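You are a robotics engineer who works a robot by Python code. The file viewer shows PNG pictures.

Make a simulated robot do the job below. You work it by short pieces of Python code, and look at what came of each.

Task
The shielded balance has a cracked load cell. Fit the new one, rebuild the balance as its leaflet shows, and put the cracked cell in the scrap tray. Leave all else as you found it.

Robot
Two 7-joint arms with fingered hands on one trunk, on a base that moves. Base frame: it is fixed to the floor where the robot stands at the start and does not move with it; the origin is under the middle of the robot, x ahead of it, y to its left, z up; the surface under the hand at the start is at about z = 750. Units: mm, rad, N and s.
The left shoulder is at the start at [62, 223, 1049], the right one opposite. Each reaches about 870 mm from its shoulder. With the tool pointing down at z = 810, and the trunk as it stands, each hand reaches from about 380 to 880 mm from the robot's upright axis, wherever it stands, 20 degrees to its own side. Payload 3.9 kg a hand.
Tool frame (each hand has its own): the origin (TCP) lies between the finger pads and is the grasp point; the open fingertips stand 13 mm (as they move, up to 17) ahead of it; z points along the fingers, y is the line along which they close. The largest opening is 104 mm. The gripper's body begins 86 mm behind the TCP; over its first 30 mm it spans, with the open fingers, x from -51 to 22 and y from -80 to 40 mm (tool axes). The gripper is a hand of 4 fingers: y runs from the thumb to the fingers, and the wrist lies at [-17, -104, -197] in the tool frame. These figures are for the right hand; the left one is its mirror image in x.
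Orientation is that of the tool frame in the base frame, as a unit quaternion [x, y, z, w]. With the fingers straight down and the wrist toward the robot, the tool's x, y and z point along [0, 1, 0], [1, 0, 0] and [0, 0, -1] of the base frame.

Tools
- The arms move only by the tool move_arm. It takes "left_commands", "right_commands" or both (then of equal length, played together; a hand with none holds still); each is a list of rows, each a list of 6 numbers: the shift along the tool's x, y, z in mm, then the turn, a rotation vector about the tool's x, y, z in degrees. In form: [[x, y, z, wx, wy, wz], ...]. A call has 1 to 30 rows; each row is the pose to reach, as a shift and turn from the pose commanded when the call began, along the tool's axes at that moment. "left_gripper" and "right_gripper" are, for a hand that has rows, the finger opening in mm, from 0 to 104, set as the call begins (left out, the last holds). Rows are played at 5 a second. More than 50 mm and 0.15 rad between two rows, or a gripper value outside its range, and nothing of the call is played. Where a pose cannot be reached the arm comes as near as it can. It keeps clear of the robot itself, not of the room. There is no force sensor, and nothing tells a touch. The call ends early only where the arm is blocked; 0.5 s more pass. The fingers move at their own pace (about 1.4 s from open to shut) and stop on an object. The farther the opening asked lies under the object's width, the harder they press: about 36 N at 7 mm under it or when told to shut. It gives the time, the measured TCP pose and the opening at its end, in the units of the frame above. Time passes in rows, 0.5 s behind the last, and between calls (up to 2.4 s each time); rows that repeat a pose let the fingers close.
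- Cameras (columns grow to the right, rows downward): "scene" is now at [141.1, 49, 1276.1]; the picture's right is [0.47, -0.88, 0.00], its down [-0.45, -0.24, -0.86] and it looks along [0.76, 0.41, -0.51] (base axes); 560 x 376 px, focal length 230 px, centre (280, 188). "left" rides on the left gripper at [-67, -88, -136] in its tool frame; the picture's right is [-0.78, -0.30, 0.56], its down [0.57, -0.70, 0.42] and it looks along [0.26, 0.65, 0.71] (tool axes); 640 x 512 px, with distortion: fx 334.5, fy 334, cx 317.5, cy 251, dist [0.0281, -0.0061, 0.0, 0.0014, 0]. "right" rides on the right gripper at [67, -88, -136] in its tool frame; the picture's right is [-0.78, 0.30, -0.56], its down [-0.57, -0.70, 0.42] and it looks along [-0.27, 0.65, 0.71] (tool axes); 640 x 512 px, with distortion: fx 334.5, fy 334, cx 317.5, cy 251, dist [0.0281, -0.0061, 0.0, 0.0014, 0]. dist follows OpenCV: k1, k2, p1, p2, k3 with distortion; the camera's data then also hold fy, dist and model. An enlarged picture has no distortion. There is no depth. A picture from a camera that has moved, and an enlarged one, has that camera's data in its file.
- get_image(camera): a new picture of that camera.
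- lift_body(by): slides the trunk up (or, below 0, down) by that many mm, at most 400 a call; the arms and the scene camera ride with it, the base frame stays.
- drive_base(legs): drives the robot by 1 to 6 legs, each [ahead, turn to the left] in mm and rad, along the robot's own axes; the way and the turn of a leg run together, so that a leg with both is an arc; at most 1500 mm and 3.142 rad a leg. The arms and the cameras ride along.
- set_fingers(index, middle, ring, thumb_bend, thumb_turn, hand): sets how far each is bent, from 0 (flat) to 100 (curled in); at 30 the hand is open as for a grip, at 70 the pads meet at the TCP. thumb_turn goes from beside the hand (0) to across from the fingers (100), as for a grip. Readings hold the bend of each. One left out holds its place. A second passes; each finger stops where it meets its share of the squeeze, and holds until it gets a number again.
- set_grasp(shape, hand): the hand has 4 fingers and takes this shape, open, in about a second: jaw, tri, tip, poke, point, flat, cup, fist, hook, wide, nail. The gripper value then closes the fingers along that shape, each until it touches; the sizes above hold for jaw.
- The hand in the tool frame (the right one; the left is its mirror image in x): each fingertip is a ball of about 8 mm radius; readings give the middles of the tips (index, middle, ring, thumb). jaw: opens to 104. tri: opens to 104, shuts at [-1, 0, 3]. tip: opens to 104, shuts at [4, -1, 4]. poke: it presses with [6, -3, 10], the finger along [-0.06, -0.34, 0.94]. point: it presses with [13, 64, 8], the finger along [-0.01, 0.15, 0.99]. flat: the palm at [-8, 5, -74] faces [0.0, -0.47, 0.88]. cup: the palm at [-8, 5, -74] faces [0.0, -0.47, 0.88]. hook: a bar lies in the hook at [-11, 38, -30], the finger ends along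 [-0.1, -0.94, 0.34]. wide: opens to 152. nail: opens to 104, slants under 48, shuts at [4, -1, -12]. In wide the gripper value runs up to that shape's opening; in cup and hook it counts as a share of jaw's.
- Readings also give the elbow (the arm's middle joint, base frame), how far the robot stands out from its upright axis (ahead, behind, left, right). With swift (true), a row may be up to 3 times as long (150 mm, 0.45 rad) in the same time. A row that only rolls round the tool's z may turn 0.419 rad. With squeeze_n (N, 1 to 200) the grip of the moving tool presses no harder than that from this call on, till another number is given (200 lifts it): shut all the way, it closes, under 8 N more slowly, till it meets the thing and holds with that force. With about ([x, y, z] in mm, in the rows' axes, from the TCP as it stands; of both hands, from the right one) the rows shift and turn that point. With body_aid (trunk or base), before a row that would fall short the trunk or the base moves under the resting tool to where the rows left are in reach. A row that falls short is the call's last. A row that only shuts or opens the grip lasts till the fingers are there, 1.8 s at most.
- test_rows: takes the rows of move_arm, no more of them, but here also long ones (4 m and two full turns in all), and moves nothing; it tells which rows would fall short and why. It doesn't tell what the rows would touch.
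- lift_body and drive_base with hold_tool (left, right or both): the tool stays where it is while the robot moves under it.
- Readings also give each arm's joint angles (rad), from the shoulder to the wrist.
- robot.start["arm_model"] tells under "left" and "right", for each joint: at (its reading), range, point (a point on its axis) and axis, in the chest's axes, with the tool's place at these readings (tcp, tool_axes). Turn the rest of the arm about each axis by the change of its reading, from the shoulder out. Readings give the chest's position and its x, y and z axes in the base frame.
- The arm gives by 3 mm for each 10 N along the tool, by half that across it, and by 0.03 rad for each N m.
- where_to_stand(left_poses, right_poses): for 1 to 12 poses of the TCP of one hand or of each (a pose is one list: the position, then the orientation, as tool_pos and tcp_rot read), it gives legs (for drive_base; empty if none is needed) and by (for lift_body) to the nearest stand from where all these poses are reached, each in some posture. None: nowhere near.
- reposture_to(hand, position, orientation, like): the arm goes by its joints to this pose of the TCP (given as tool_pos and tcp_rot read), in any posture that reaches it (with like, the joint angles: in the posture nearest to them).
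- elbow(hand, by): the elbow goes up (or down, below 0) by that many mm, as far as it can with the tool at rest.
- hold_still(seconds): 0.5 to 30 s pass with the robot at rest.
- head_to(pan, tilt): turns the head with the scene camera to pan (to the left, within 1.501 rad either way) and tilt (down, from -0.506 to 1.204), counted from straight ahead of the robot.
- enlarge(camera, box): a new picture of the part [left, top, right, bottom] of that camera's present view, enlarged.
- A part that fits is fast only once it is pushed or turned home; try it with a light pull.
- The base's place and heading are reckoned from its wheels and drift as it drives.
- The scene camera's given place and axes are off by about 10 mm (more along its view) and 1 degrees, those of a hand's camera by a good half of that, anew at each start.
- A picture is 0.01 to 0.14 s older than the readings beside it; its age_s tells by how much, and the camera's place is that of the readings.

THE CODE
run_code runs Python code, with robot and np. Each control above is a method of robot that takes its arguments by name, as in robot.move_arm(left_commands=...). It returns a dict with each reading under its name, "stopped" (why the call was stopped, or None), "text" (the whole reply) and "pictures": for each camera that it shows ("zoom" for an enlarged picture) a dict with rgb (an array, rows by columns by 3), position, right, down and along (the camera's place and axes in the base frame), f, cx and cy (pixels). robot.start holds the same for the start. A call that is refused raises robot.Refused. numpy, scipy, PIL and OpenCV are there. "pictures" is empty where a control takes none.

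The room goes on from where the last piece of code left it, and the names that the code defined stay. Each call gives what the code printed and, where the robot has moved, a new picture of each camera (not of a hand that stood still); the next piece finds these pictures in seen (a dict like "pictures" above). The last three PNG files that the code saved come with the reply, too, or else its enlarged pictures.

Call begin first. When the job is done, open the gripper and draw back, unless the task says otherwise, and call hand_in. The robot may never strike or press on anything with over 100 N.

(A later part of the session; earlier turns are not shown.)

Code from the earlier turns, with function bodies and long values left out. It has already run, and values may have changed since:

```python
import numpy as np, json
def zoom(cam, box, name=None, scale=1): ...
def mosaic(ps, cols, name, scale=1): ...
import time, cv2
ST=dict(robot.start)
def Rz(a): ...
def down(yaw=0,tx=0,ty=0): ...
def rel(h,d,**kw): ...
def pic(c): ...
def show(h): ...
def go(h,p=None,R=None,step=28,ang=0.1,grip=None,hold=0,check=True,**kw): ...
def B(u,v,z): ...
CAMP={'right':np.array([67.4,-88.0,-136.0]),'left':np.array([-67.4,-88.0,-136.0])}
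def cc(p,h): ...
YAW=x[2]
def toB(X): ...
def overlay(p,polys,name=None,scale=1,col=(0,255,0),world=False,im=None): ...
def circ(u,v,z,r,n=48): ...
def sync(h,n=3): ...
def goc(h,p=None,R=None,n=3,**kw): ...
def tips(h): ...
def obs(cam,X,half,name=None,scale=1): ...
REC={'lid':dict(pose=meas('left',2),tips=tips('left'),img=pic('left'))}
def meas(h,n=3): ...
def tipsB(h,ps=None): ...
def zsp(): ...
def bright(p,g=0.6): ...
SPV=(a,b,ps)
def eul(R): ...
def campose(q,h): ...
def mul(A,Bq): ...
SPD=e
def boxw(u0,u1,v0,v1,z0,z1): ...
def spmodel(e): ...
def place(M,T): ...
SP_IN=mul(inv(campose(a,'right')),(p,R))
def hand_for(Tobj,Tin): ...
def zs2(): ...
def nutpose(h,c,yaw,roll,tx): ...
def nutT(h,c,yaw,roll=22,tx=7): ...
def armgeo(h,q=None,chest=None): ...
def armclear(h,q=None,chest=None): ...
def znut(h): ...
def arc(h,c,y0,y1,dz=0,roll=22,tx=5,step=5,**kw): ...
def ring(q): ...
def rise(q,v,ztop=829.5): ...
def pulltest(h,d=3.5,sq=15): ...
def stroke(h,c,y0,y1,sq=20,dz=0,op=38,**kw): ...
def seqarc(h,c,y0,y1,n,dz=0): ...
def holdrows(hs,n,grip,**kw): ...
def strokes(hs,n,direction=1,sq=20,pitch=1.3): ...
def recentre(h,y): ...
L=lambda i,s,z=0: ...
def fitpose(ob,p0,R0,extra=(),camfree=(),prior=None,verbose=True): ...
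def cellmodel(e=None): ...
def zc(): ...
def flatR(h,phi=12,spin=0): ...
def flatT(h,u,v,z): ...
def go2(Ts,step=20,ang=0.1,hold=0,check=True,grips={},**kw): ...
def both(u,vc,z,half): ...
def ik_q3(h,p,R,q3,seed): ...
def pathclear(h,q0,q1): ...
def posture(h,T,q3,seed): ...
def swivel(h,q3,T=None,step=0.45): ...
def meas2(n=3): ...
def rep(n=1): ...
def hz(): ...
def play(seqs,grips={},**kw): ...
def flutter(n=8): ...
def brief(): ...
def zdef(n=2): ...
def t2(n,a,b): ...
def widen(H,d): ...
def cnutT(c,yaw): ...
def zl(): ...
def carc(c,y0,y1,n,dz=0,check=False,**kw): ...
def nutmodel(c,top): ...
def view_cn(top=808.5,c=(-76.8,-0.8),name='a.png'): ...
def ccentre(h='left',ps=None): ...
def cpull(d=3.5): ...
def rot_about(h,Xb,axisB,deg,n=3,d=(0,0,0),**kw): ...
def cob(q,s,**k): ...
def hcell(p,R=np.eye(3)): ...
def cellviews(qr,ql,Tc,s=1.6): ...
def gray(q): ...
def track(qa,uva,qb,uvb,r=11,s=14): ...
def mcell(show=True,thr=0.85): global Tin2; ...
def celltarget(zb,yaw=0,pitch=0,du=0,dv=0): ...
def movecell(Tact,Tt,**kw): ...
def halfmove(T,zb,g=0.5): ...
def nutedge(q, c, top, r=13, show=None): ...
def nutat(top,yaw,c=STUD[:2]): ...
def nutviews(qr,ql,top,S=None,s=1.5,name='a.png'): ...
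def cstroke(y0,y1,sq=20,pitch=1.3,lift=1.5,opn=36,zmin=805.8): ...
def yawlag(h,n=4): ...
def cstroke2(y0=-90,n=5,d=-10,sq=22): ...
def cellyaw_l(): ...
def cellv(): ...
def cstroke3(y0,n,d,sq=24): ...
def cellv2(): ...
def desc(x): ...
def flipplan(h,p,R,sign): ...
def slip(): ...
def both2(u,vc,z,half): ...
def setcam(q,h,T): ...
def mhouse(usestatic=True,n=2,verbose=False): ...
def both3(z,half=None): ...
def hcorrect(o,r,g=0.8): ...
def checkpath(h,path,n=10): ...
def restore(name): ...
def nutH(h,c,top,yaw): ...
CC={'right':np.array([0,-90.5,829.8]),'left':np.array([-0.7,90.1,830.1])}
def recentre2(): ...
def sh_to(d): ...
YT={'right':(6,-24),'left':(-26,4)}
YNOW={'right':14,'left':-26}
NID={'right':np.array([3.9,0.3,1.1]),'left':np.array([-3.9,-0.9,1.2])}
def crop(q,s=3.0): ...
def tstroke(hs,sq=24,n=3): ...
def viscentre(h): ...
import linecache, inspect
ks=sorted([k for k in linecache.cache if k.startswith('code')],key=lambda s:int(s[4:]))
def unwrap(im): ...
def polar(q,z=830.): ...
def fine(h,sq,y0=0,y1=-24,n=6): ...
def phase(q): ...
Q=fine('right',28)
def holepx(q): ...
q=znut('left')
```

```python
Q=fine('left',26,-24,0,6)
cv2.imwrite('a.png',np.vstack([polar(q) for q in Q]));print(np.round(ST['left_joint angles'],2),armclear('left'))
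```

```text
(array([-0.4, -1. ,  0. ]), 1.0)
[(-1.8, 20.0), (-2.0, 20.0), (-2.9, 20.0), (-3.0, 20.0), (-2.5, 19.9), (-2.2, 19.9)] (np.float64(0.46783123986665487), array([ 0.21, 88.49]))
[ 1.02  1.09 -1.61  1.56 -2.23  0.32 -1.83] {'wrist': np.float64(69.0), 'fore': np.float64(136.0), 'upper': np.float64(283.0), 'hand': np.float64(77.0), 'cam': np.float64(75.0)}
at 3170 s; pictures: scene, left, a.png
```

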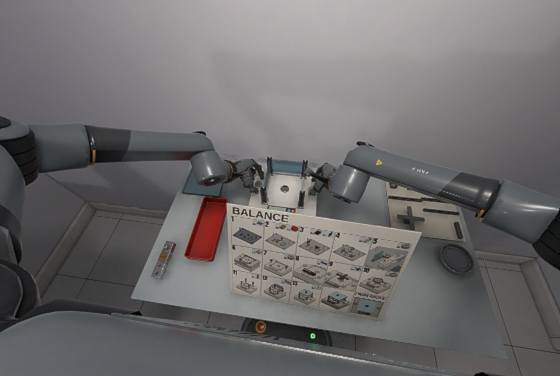

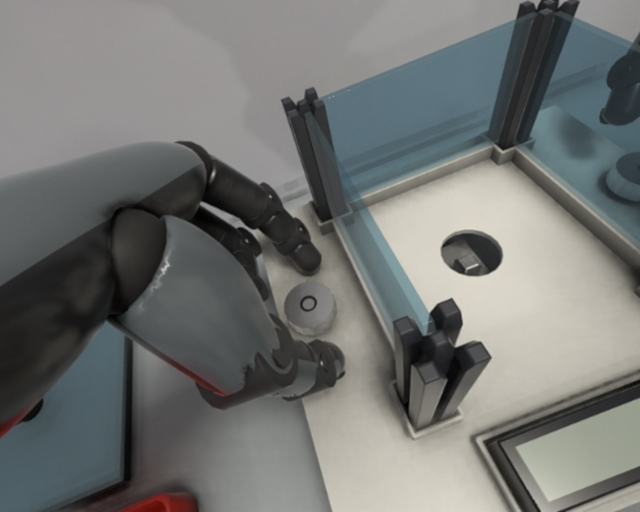

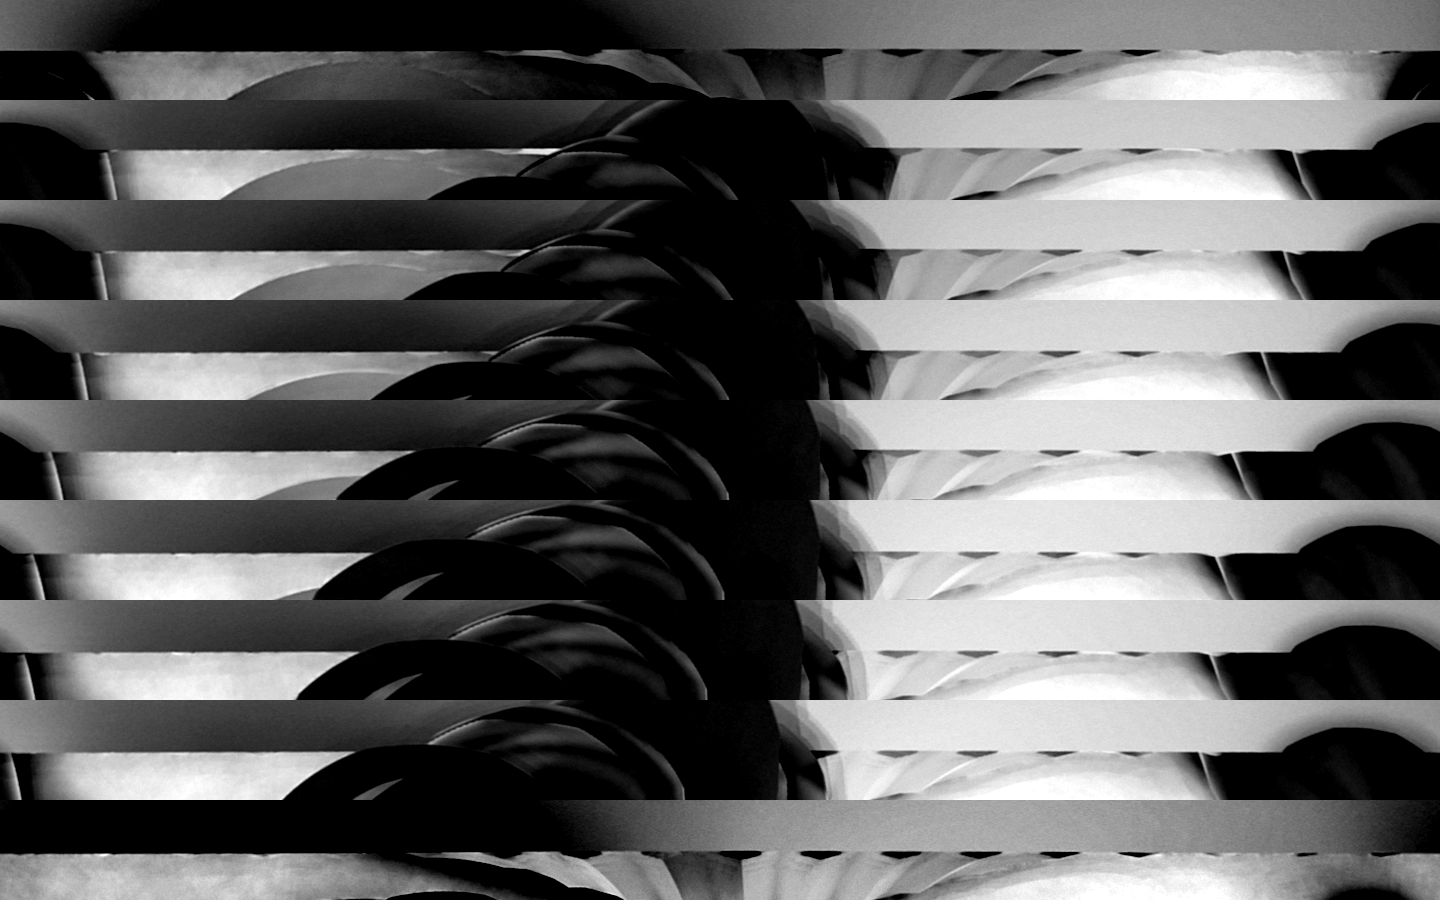

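```python
rel('left',(0,0,14),step=4,check=False)
go('left',*nutT('left',(0,98,860),-16,22,5),step=6);show('left');show('right')
ks=sorted([k for k in linecache.cache if k.startswith('code')],key=lambda s:int(s[4:]))
src={k:''.join(linecache.cache[k][2]) for k in ks}
sel=[k for k in ks if any(w in src[k] for w in ("'sp_pre'","'sp'","'sp_park'","SP_IN","spmodel","zsp("))]
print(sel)
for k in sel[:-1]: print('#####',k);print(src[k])
```

```text
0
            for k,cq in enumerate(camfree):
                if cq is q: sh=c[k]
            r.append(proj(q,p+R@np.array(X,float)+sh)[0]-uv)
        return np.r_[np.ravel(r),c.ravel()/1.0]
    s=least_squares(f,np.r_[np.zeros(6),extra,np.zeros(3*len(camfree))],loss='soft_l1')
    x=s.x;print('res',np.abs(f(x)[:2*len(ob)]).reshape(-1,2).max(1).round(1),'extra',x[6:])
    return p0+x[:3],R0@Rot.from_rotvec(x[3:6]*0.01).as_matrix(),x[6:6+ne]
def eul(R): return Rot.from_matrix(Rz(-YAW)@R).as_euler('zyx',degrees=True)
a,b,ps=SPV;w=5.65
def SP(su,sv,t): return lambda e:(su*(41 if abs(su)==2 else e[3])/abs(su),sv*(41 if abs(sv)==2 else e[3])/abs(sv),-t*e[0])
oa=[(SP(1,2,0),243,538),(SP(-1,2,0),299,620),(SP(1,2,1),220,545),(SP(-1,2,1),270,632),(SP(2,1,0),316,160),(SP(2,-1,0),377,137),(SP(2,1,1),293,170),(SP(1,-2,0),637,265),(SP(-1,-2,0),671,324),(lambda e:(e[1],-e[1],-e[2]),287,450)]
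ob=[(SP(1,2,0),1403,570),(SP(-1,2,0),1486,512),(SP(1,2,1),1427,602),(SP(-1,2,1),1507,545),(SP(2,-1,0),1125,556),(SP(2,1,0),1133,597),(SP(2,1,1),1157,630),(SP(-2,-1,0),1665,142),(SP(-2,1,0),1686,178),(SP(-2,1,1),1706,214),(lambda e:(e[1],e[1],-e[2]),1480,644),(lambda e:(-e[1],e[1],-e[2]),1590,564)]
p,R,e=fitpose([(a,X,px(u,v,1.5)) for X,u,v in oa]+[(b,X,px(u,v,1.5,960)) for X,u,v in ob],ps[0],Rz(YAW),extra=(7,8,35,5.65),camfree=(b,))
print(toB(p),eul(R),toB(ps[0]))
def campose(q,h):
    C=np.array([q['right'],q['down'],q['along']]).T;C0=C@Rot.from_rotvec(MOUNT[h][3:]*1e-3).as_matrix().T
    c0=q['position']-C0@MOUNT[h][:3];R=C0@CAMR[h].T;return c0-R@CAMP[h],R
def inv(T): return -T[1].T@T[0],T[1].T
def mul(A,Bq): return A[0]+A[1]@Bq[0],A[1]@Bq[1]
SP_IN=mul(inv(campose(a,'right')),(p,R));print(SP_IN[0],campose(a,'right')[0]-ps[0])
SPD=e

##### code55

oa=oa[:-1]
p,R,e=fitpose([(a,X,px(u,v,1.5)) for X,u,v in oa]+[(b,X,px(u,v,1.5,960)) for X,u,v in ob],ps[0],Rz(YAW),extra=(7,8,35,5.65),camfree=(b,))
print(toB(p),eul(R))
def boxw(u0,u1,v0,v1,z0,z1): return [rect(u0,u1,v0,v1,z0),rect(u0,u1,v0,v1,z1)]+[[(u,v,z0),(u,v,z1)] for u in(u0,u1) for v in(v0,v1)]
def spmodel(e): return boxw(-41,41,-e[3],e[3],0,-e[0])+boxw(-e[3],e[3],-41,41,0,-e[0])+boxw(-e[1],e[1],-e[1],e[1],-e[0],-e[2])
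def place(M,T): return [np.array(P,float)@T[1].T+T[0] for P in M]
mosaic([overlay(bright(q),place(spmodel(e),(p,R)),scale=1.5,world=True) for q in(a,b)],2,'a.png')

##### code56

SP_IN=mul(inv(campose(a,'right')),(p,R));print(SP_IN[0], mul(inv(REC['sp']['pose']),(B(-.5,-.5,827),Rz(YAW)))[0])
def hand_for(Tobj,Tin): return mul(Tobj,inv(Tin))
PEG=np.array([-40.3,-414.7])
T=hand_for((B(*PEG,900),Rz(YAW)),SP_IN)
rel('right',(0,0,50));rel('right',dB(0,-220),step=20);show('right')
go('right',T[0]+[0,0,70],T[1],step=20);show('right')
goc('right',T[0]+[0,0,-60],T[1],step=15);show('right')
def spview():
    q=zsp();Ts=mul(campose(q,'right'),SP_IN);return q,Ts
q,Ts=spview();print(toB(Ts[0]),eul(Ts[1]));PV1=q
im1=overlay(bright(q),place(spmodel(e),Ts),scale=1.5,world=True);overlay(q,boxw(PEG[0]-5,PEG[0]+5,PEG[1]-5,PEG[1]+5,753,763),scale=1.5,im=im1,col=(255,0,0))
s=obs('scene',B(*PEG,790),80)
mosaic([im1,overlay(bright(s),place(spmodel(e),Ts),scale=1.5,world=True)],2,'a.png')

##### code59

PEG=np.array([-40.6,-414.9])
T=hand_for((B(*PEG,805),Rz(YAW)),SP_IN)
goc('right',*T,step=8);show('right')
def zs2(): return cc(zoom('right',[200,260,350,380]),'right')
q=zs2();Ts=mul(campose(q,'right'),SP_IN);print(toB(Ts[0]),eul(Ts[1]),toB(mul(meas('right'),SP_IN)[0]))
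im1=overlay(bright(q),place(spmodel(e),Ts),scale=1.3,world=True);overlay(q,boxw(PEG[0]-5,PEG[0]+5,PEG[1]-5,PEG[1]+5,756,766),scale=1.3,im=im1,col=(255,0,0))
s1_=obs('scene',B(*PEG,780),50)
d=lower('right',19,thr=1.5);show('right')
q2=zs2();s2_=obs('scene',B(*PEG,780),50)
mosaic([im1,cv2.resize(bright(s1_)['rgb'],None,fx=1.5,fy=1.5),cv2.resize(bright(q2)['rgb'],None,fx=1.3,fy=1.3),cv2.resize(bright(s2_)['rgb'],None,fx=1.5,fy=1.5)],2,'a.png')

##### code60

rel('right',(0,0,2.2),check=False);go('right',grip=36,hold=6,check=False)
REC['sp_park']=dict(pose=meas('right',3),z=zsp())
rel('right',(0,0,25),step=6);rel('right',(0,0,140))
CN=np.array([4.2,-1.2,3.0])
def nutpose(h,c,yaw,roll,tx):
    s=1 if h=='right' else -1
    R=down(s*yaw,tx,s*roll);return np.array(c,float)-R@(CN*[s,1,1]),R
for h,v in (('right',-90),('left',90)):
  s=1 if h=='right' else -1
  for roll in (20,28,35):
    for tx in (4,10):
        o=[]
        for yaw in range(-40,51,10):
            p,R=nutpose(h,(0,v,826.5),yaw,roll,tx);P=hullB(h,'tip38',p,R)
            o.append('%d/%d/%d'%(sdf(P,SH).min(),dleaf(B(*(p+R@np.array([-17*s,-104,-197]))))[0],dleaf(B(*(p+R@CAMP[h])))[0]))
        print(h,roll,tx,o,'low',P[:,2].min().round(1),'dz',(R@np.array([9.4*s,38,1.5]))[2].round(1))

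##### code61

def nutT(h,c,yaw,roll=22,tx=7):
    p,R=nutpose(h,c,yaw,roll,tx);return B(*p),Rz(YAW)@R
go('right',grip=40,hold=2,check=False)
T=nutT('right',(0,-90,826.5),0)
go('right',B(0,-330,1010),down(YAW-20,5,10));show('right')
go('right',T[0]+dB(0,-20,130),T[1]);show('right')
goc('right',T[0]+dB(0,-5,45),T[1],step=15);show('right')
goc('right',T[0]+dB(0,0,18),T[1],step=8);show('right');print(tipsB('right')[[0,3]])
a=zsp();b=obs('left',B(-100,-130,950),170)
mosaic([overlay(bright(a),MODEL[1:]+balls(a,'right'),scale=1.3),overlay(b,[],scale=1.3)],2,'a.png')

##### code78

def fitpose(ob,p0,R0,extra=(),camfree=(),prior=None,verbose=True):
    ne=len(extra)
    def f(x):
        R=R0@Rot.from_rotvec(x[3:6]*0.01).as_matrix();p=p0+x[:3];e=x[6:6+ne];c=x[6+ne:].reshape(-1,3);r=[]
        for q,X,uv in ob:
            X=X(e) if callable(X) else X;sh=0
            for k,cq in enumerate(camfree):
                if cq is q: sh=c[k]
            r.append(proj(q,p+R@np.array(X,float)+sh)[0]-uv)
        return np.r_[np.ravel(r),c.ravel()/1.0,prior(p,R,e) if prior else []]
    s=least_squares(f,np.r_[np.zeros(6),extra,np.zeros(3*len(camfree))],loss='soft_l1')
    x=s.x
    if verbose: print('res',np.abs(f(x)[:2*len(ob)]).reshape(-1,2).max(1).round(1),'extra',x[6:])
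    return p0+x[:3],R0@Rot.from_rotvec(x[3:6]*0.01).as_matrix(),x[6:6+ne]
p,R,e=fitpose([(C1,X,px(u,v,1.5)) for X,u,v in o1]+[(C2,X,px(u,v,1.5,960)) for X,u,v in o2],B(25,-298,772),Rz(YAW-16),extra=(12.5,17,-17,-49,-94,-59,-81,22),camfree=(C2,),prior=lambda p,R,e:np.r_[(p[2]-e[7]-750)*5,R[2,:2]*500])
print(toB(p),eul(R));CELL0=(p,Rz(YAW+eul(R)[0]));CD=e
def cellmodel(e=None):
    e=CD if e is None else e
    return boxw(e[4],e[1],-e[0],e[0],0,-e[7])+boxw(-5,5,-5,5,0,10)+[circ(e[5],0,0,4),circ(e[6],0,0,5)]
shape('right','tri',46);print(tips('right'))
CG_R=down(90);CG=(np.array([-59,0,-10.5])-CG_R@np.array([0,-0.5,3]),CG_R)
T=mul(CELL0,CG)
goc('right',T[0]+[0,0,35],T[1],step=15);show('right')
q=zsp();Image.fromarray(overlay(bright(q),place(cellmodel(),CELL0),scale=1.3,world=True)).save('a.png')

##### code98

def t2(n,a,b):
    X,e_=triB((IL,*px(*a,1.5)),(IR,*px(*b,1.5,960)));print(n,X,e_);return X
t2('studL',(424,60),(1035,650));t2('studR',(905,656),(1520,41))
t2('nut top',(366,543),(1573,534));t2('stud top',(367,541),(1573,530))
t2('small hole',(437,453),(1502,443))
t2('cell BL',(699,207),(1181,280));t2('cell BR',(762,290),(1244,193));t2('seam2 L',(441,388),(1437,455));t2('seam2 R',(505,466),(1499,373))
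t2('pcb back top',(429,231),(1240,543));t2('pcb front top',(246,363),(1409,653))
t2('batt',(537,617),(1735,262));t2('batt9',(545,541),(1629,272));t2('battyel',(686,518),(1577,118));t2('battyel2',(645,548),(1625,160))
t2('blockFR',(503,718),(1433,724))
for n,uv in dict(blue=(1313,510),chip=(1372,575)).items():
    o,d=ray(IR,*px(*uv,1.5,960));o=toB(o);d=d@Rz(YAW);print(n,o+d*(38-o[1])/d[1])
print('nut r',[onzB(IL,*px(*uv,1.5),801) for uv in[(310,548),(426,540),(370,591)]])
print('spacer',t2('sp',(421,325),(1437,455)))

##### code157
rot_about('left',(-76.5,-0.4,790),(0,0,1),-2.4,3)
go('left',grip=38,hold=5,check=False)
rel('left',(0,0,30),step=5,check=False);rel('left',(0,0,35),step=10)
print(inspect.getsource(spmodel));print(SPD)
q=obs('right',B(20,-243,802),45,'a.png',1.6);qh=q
at 3173 s; pictures: scene, left
```

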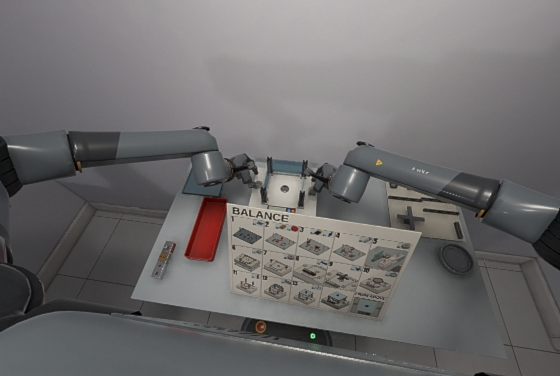

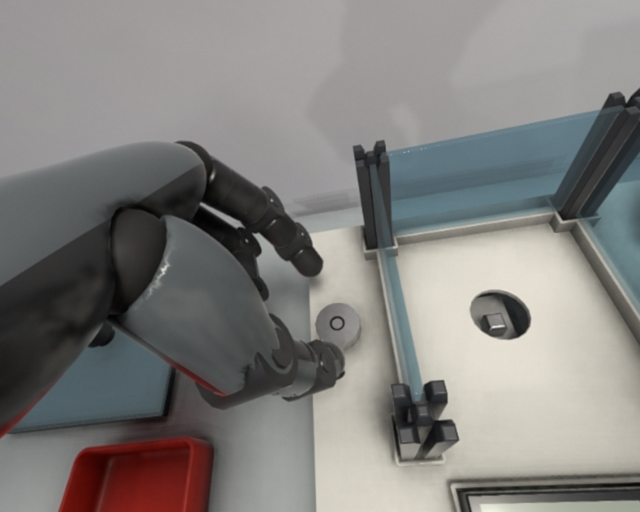

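```python
print(desc(REC['sp_park']),eul(REC['sp_park']['pose'][1]),desc(REC['sp']),eul(REC['sp']['pose'][1]),SP_IN[0],SPD)
Tp=REC['sp_park']['pose']
path=[nutT('right',(0,-100,905),-8,22,5),nutT('right',(0,-125,965),0,22,5),(B(0,-330,1010),down(YAW-20,5,10)),(Tp[0]+[0,0,130],Tp[1]),(Tp[0]+[0,0,30],Tp[1])]
checkpath('right',path)
L1=zoom('scene',[225,200,325,280]);L2=zoom('scene',[320,210,420,290]);L3=zoom('scene',[225,250,325,330]);L4=zoom('scene',[305,255,405,335])
mosaic([L1,L2,L3,L4],2,'a.png',1.5)
```

```text
{'pose': ('T', [-44.7, -417.9, 789.7]), 'z': 'IMG'} [-30.43  -3.17 173.98] {'pose': ('T', [-2.7, -4.6, 829.7]), 'cmd': ('T', [-2.7, -4.4, 829.7]), 'tips': [[8.4, 13.2, 3.4], [-11.3, -1.7, -56.7], [-29.7, -5.1, -64.4], [-1.1, -18.7, 1.9]], 'img': 'IMG', 'z': 'IMG'} [-35.22  -3.17 175.82] [ 4.17 -0.36  2.26] [ 5.14  8.24 32.75  5.54]
right [   1. -105.  906.] [ 0.96  0.94 -1.26  1.75 -2.41  0.83 -1.61] 41.0
right [   1. -130.  966.] [ 1.04  1.11 -1.25  1.8  -2.11  0.75 -1.9 ] 79.0
right [  -0. -330. 1010.] [ 1.04  1.54 -1.23  1.91 -2.    0.88 -1.91] 124.0
right [ -45. -418.  920.] [ 0.98  1.32 -1.33  1.83 -2.38  1.47 -1.23] 91.0
right [ -45. -418.  820.] [ 0.87  1.13 -1.4   1.61 -2.52  1.35 -1.15] 45.0
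at 3173 s; pictures: a.png
```

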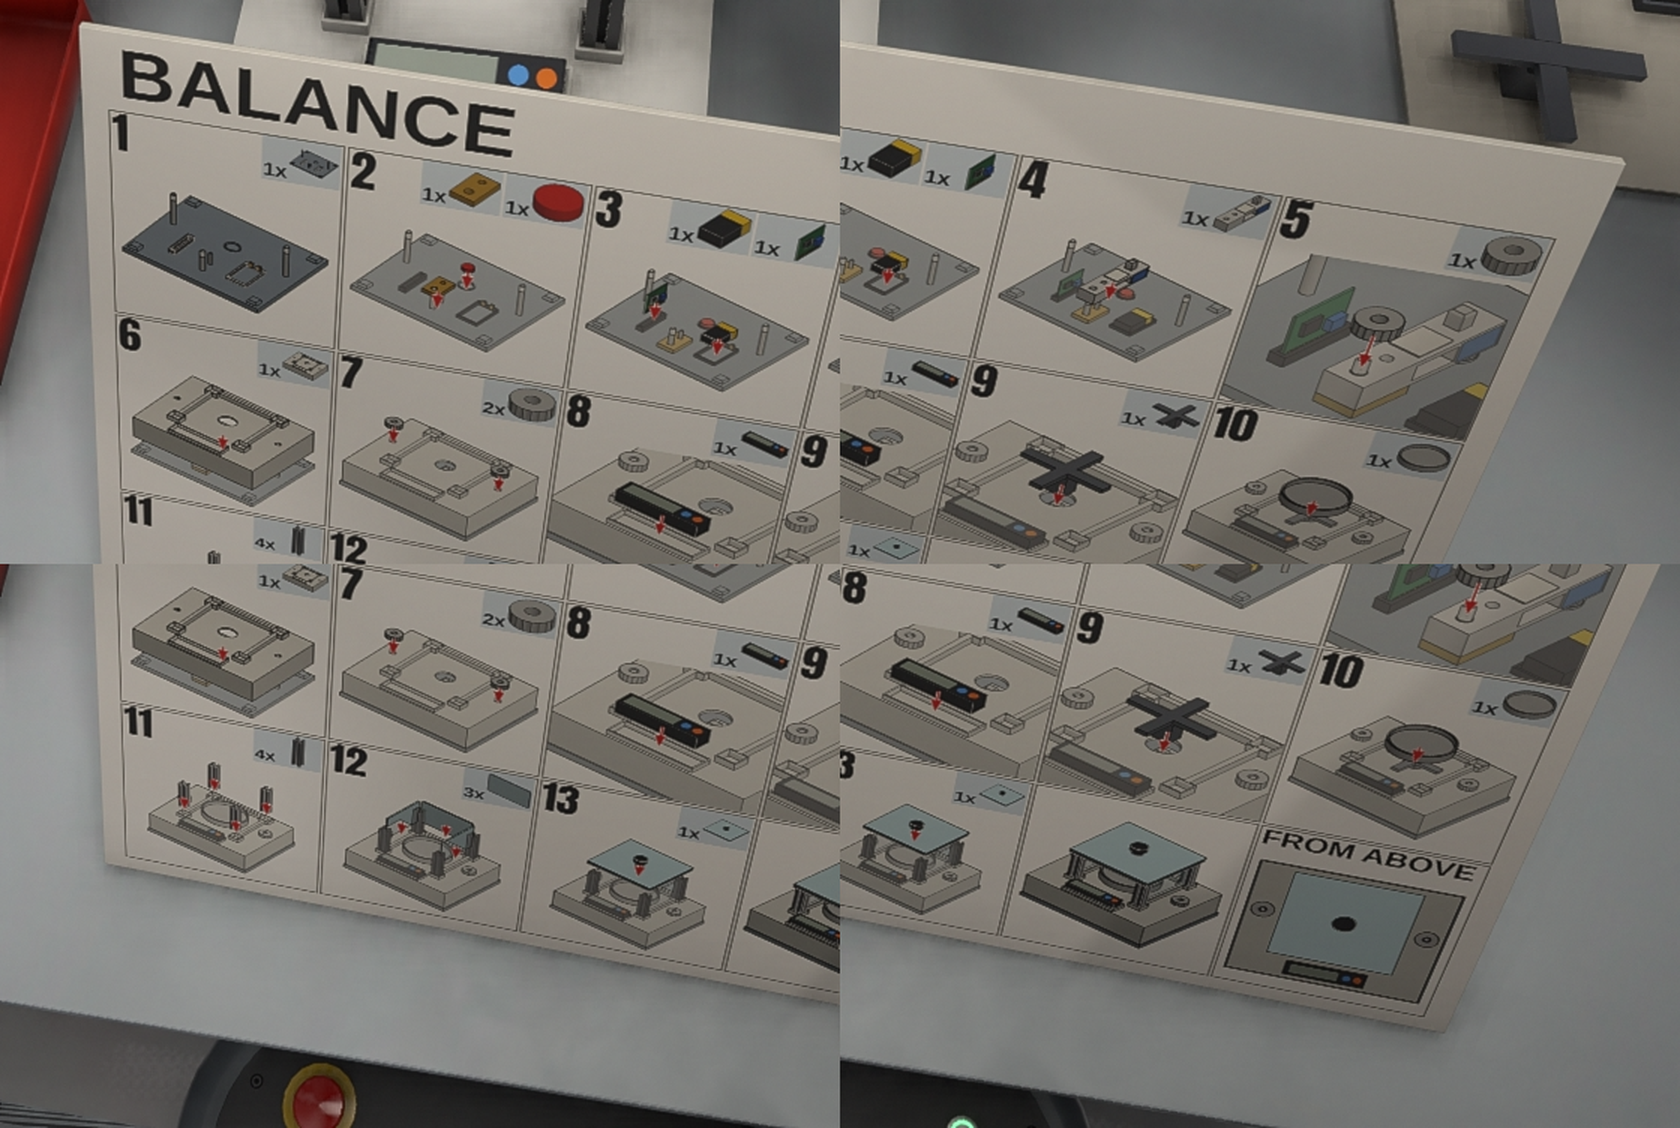

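```python
PR=obs('right',B(0,0,812),22);PL=obs('left',B(0,0,812),22)
M_=boxw(-5,5,-5,5,797,807)+[circ(0,0,815,15)]
mosaic([overlay(bright(q),M_,scale=1.4) for q in (PL,PR)],2,'a.png')
for T in path[:2]: go('right',*T,step=14)
for T in path[2:4]: go('right',*T,step=24)
show('right')
```

```text
right tcp [710.6  76.6 916.3] err [ 1.31  1.53 -3.42] [-0.14 -0.38  0.31] w 37.4 q [ 0.95  1.3  -1.3   1.82 -2.41  1.48 -1.24] elbow [456.6, -67.1, 1272.9] {'wrist': 88, 'fore': 152, 'upper': 282, 'hand': 89, 'cam': 146} chest [174.1, 377.3, 1289.5]
at 3180 s; pictures: scene, right, a.png
```

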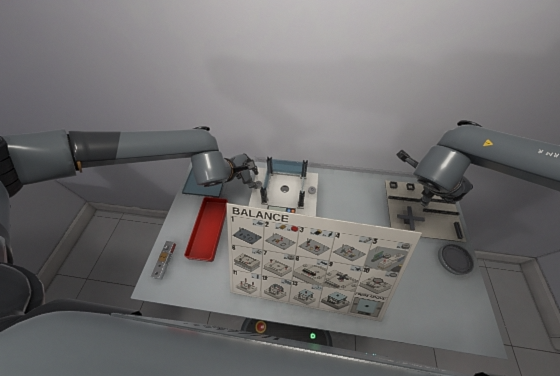

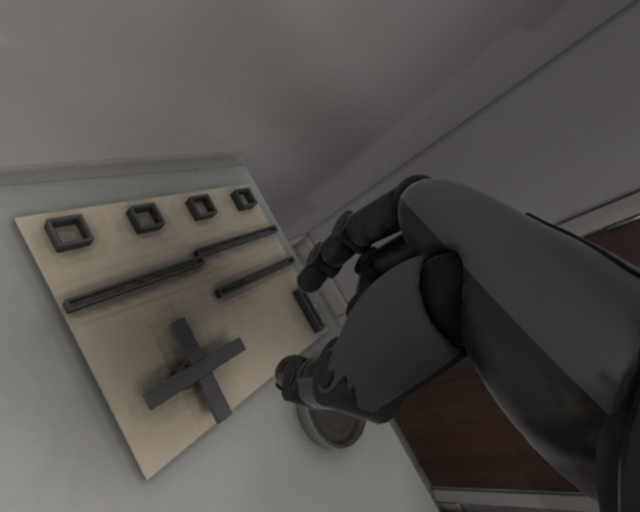

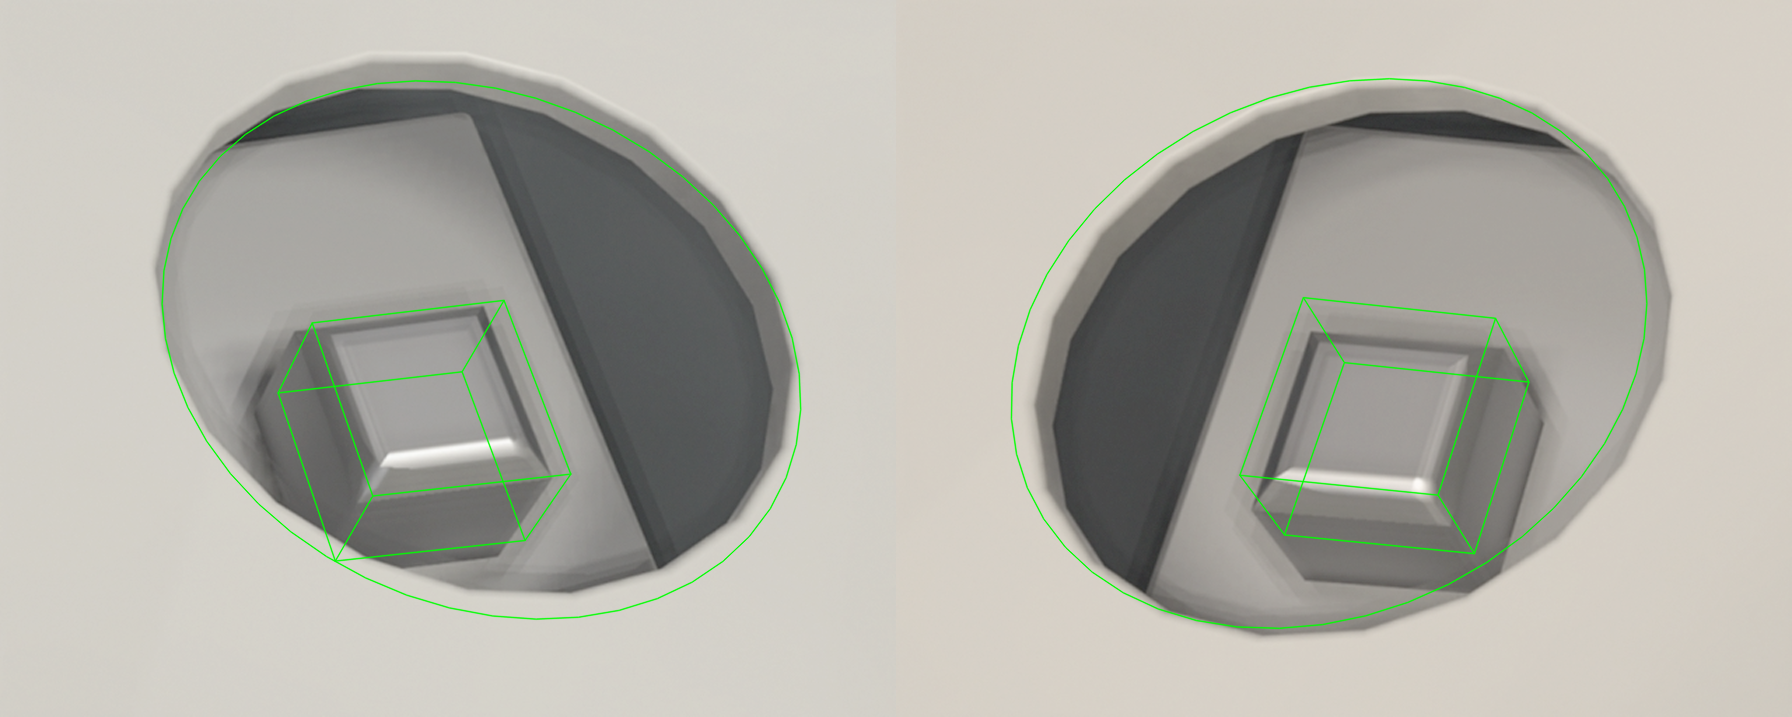

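```python
go('right',grip=36,hold=3,check=False)
goc('right',Tp[0]+[0,0,50],Tp[1],step=15)
goc('right',Tp[0]+[0,0,22],Tp[1],step=8);show('right')
SPT=(B(-40.6,-414.9,788.7),Rz(YAW))
q=zsp();print(tipsB('right')[[0,3]].round(1))
mosaic([overlay(bright(q),place(spmodel(SPD),SPT),scale=1.4,world=True),overlay(bright(REC['sp_park']['z']),place(spmodel(SPD),SPT),scale=1.4,world=True)],2,'a.png')
```

```text
right tcp [711.6  75.  810.5] err [ 2.31 -0.07 -1.22] [ 0.42 -0.34 -0.17] w 35.2 q [ 0.84  1.1  -1.37  1.58 -2.55  1.34 -1.16] elbow [469.5, -35.7, 1216.4] {'wrist': 45, 'fore': 93, 'upper': 235, 'hand': 60, 'cam': 158} chest [173.8, 377.2, 1289.5]
[[ -22.4 -436.1  805.6]
 [ -56.6 -395.2  806.3]]
at 3187 s; pictures: scene, right, a.png
```

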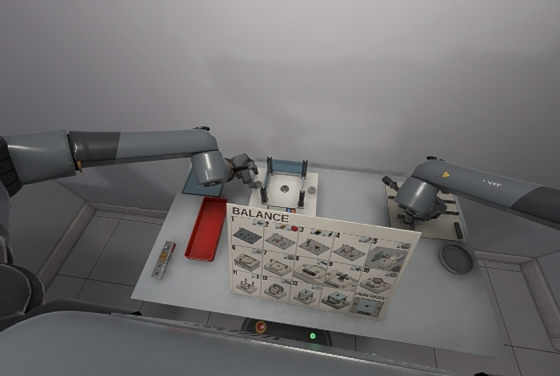

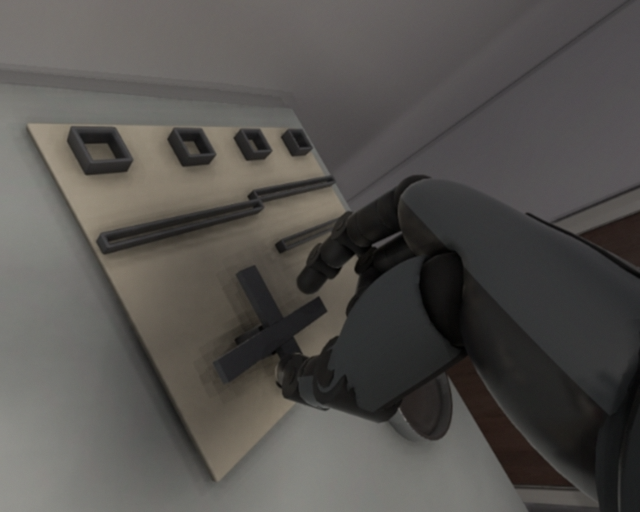

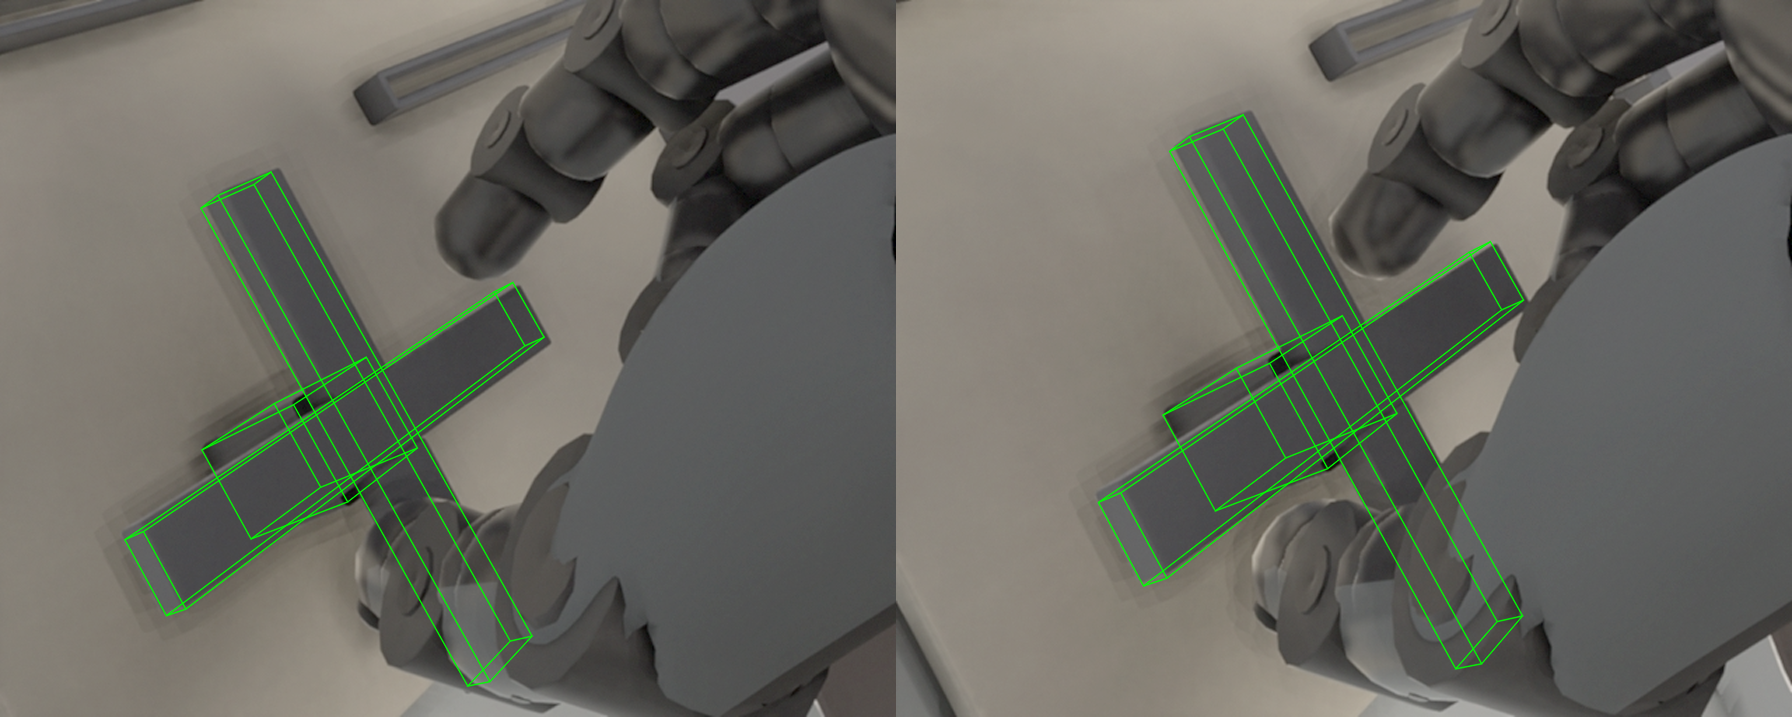

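```python
sync('right',3)
go('right',Tp[0]+[0,0,1.4],Tp[1],step=4,hold=1,check=False);ps=meas('right',2);print(toB(ps[0]).round(1),toB(Tp[0]).round(1),tipsB('right',ps)[[0,3]].round(1))
a=zsp()
go('right',grip=5,hold=6,squeeze_n=15,check=False);print(ST['right_width'],tips('right'))
b=zsp()
rel('right',(0,0,14),step=2,check=False);print(ST['right_width'],tips('right'))
c=zsp();Ts=mul(campose(c,'right'),SP_IN);print(toB(Ts[0]),eul(Ts[1]))
mosaic([overlay(bright(a),place(spmodel(SPD),SPT),world=True),overlay(bright(b),place(spmodel(SPD),SPT),world=True),overlay(bright(c),place(spmodel(SPD),Ts),world=True)],3,'a.png')
```

```text
[ -44.2 -417.2  792.2] [ -44.7 -417.9  789.7] [[ -24.2 -435.1  787.2]
 [ -58.4 -394.2  788.1]]
18.5 [[8.0, 15.0, 3.9], [-11.0, -1.7, -56.7], [-29.8, -5.5, -63.5], [-0.5, -20.4, 3.0]]
18.1 [[7.9, 14.5, 3.1], [-11.0, -1.7, -56.7], [-29.8, -5.5, -63.5], [-0.5, -20.4, 3.0]]
[ -40.99 -416.04  802.91] [-0.18  0.43  0.33]
at 3194 s; pictures: scene, right, a.png
```

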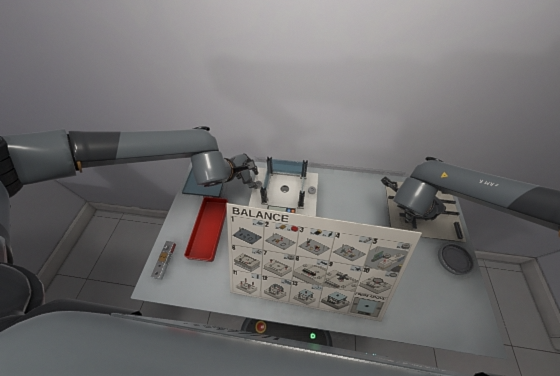

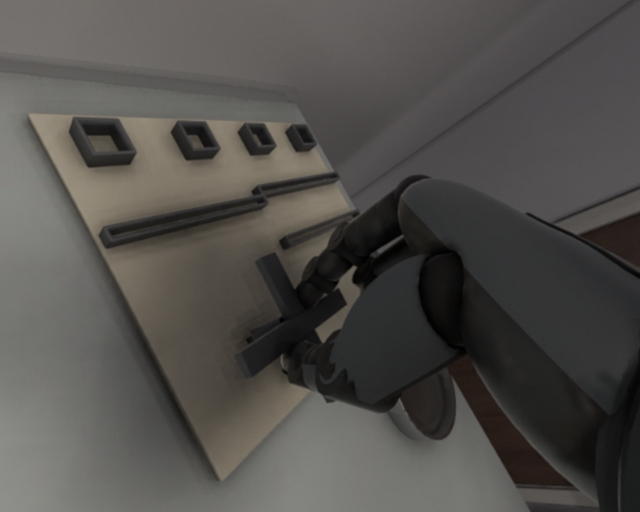

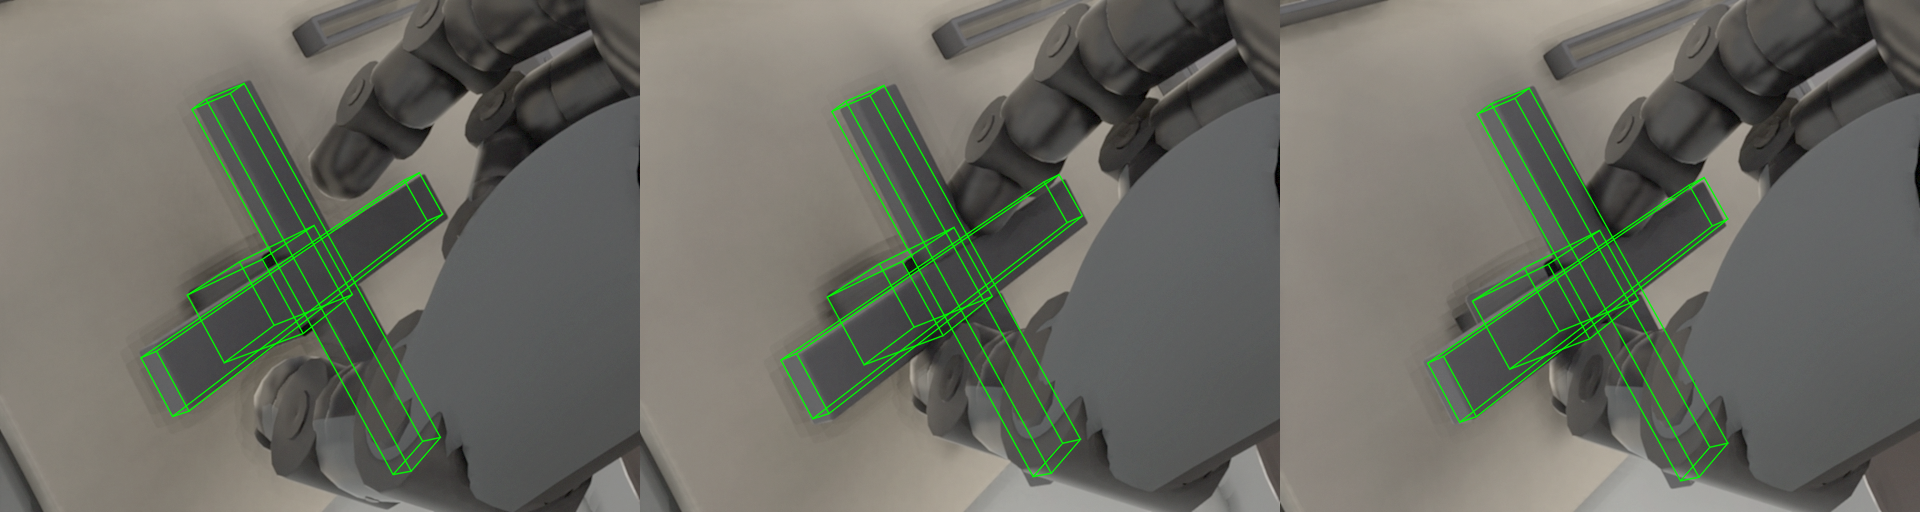

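```python
rel('right',(0,0,20),step=5,check=False);rel('right',(0,0,120),step=15);print(ST['right_width'])
TV=campose(SPV[1],'left');print(toB(TV[0]),eul(TV[1]),toB(SPV[1]['position']))
show('left')
checkpath('left',[nutT('left',(0,110,900),-18,22,5),nutT('left',(0,160,950),-22,22,5),TV])
Th=hand_for((B(0,0,827),Rz(YAW)),SP_IN);print(toB(Th[0]),toB(Th[0]+Th[1]@CAMP['right']))
for k in ks:
    if "'lid_park'" in src[k] or "REC['lid']" in src[k]: print('#####',k);print(src[k][:1400])
```

```text
18.0
[  10.48  280.37 1022.72] [-15.16   0.09 179.85] [ -76.4   351.3  1147.91]
left tcp [692.3 594.9 858.8] err [-2.64 -2.95 -2.3 ] [-0.09 -0.31 -0.24] w 39.6 q [ 0.9   1.16 -1.38  1.75 -2.49  0.64 -1.44] elbow [379.0, 851.0, 1237.0] {'wrist': 48, 'fore': 116, 'upper': 294, 'hand': 53, 'cam': 78} chest [173.7, 377.2, 1289.5]
left [ -0. 115. 901.] [ 0.95  1.27 -1.36  1.85 -2.39  0.68 -1.46] 53.0
left [ -1. 165. 951.] [ 0.99  1.47 -1.35  1.93 -2.23  0.66 -1.54] 79.0
ik fail
left [  10.  280. 1023.] [ 1.03  1.58 -1.51  1.77 -1.39  0.31 -2.86] 124.0
[ -3.29  -2.14 829.68] [ 17.14 121.96 952.02]
##### code32

rel('left',(0,0,35),step=12)
d=Rz(YAW)@np.array([45,305,0]);rel('left',d,step=20);show('left')
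goc('left',REC['lid']['pose'][0]+d+[0,0,-128],RL,step=15);show('left')
p=cc(pic('left'),'left')
a=obs('scene',B(45,305,770),130);b=obs('right',B(0,0,850),100);mosaic([a,b],2,'a.png',1.4)

##### code35

rel('left',(0,0,3),check=False)
go('left',grip=50,hold=6,check=False)
REC['lid_park']=dict(pose=meas('left',2),img=pic('left'))
rel('left',(0,0,40),step=10);rel('left',(0,0,180));
go('left',B(0,60,990),down(YAW+5,20));show('left')
a=obs('left',B(0,0,840),110,'a.png',2);ZB=a
at 3197 s; pictures: scene, right
```

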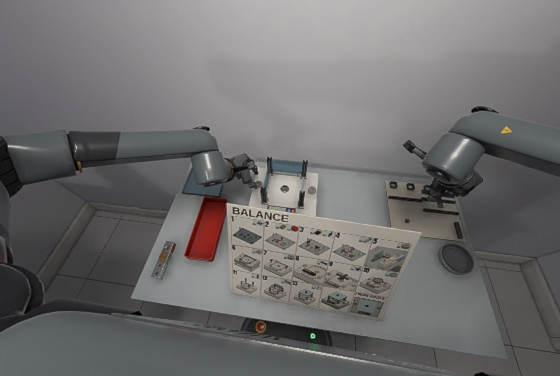

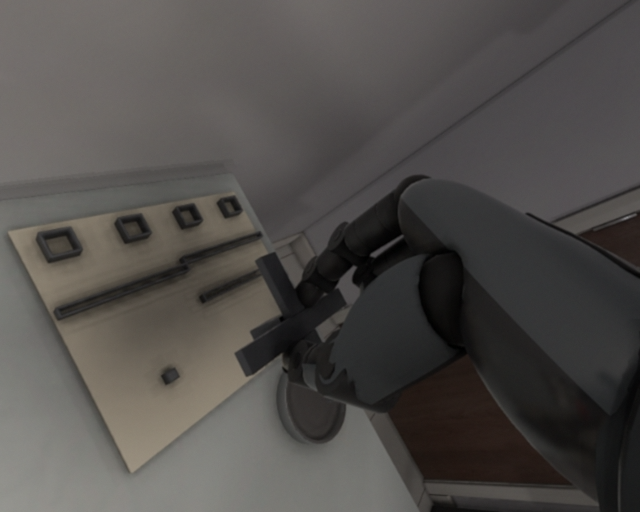

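```python
pl=[nutT('left',(0,110,900),-18,22,5),nutT('left',(0,160,950),-22,22,5),nutT('left',(10,370,960),-30,22,5)]
checkpath('left',pl)
for T in pl: go('left',*T,step=18)
show('left');print(toB(campose(cc(pic('left'),'left'),'left')[0]),toB(pic('left')['position']))
Th=hand_for((B(0,0,827),Rz(YAW)),SP_IN)
pr=[(B(-30,-330,1000),Th[1]),(Th[0]+[0,0,150],Th[1]),(Th[0]+[0,0,50],Th[1]),Th]
checkpath('right',pr)
for T in pr[:2]: go('right',*T,step=20)
show('right')
q=zsp();Ts=mul(campose(q,'right'),SP_IN);s=obs('scene',Ts[0]-[0,0,10],60);l=obs('left',Ts[0]-[0,0,10],60)
mosaic([overlay(bright(x),place(spmodel(SPD),Ts),world=True) for x in (q,s,l)],3,'a.png')
```

```text
left [ -0. 115. 901.] [ 0.95  1.27 -1.36  1.85 -2.39  0.68 -1.46] 53.0
left [ -1. 165. 951.] [ 0.99  1.47 -1.35  1.93 -2.23  0.66 -1.54] 79.0
left [  9. 375. 961.] [ 0.88  1.72 -1.47  1.59 -1.39  0.3  -2.42] 130.0
left tcp [671.6 866.8 958.5] err [-1.43 -2.12 -2.6 ] [ 0.23  0.11 -0.2 ] w 39.6 q [ 0.83  1.72 -1.41  1.59 -1.43  0.31 -2.39] elbow [264.2, 893.6, 1336.0] {'wrist': 284, 'fore': 353, 'upper': 337, 'hand': 286, 'cam': 244} chest [174.0, 377.2, 1289.5]
[  7.04 372.34 961.13] [ -51.71  324.25 1119.3 ]
right [ -30. -330. 1000.] [ 1.12  1.19 -1.23  1.88 -2.29  1.76 -1.22] 105.0
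right [ -3.  -2. 980.] [ 1.38  0.11 -1.26  1.02 -2.36  1.95 -1.08] 128.0
right [ -3.  -2. 880.] [ 1.25 -0.03 -1.33  0.78 -2.45  1.76 -1.08] 88.0
right [ -3.  -2. 830.] [ 1.19 -0.15 -1.35  0.55 -2.51  1.63 -1.1 ] 64.0
right tcp [705.2 493.7 979.1] err [ 1.54  0.86 -0.58] [0.13 0.35 0.1 ] w 18.5 q [ 1.55  0.11 -1.54  0.96 -2.01  1.79 -1.  ] elbow [552.6, 276.8, 1286.7] {'wrist': 153, 'fore': 198, 'upper': 210, 'hand': 132, 'cam': 193} chest [172.7, 377.8, 1294.1]
at 3207 s; pictures: scene, right, left, a.png
```

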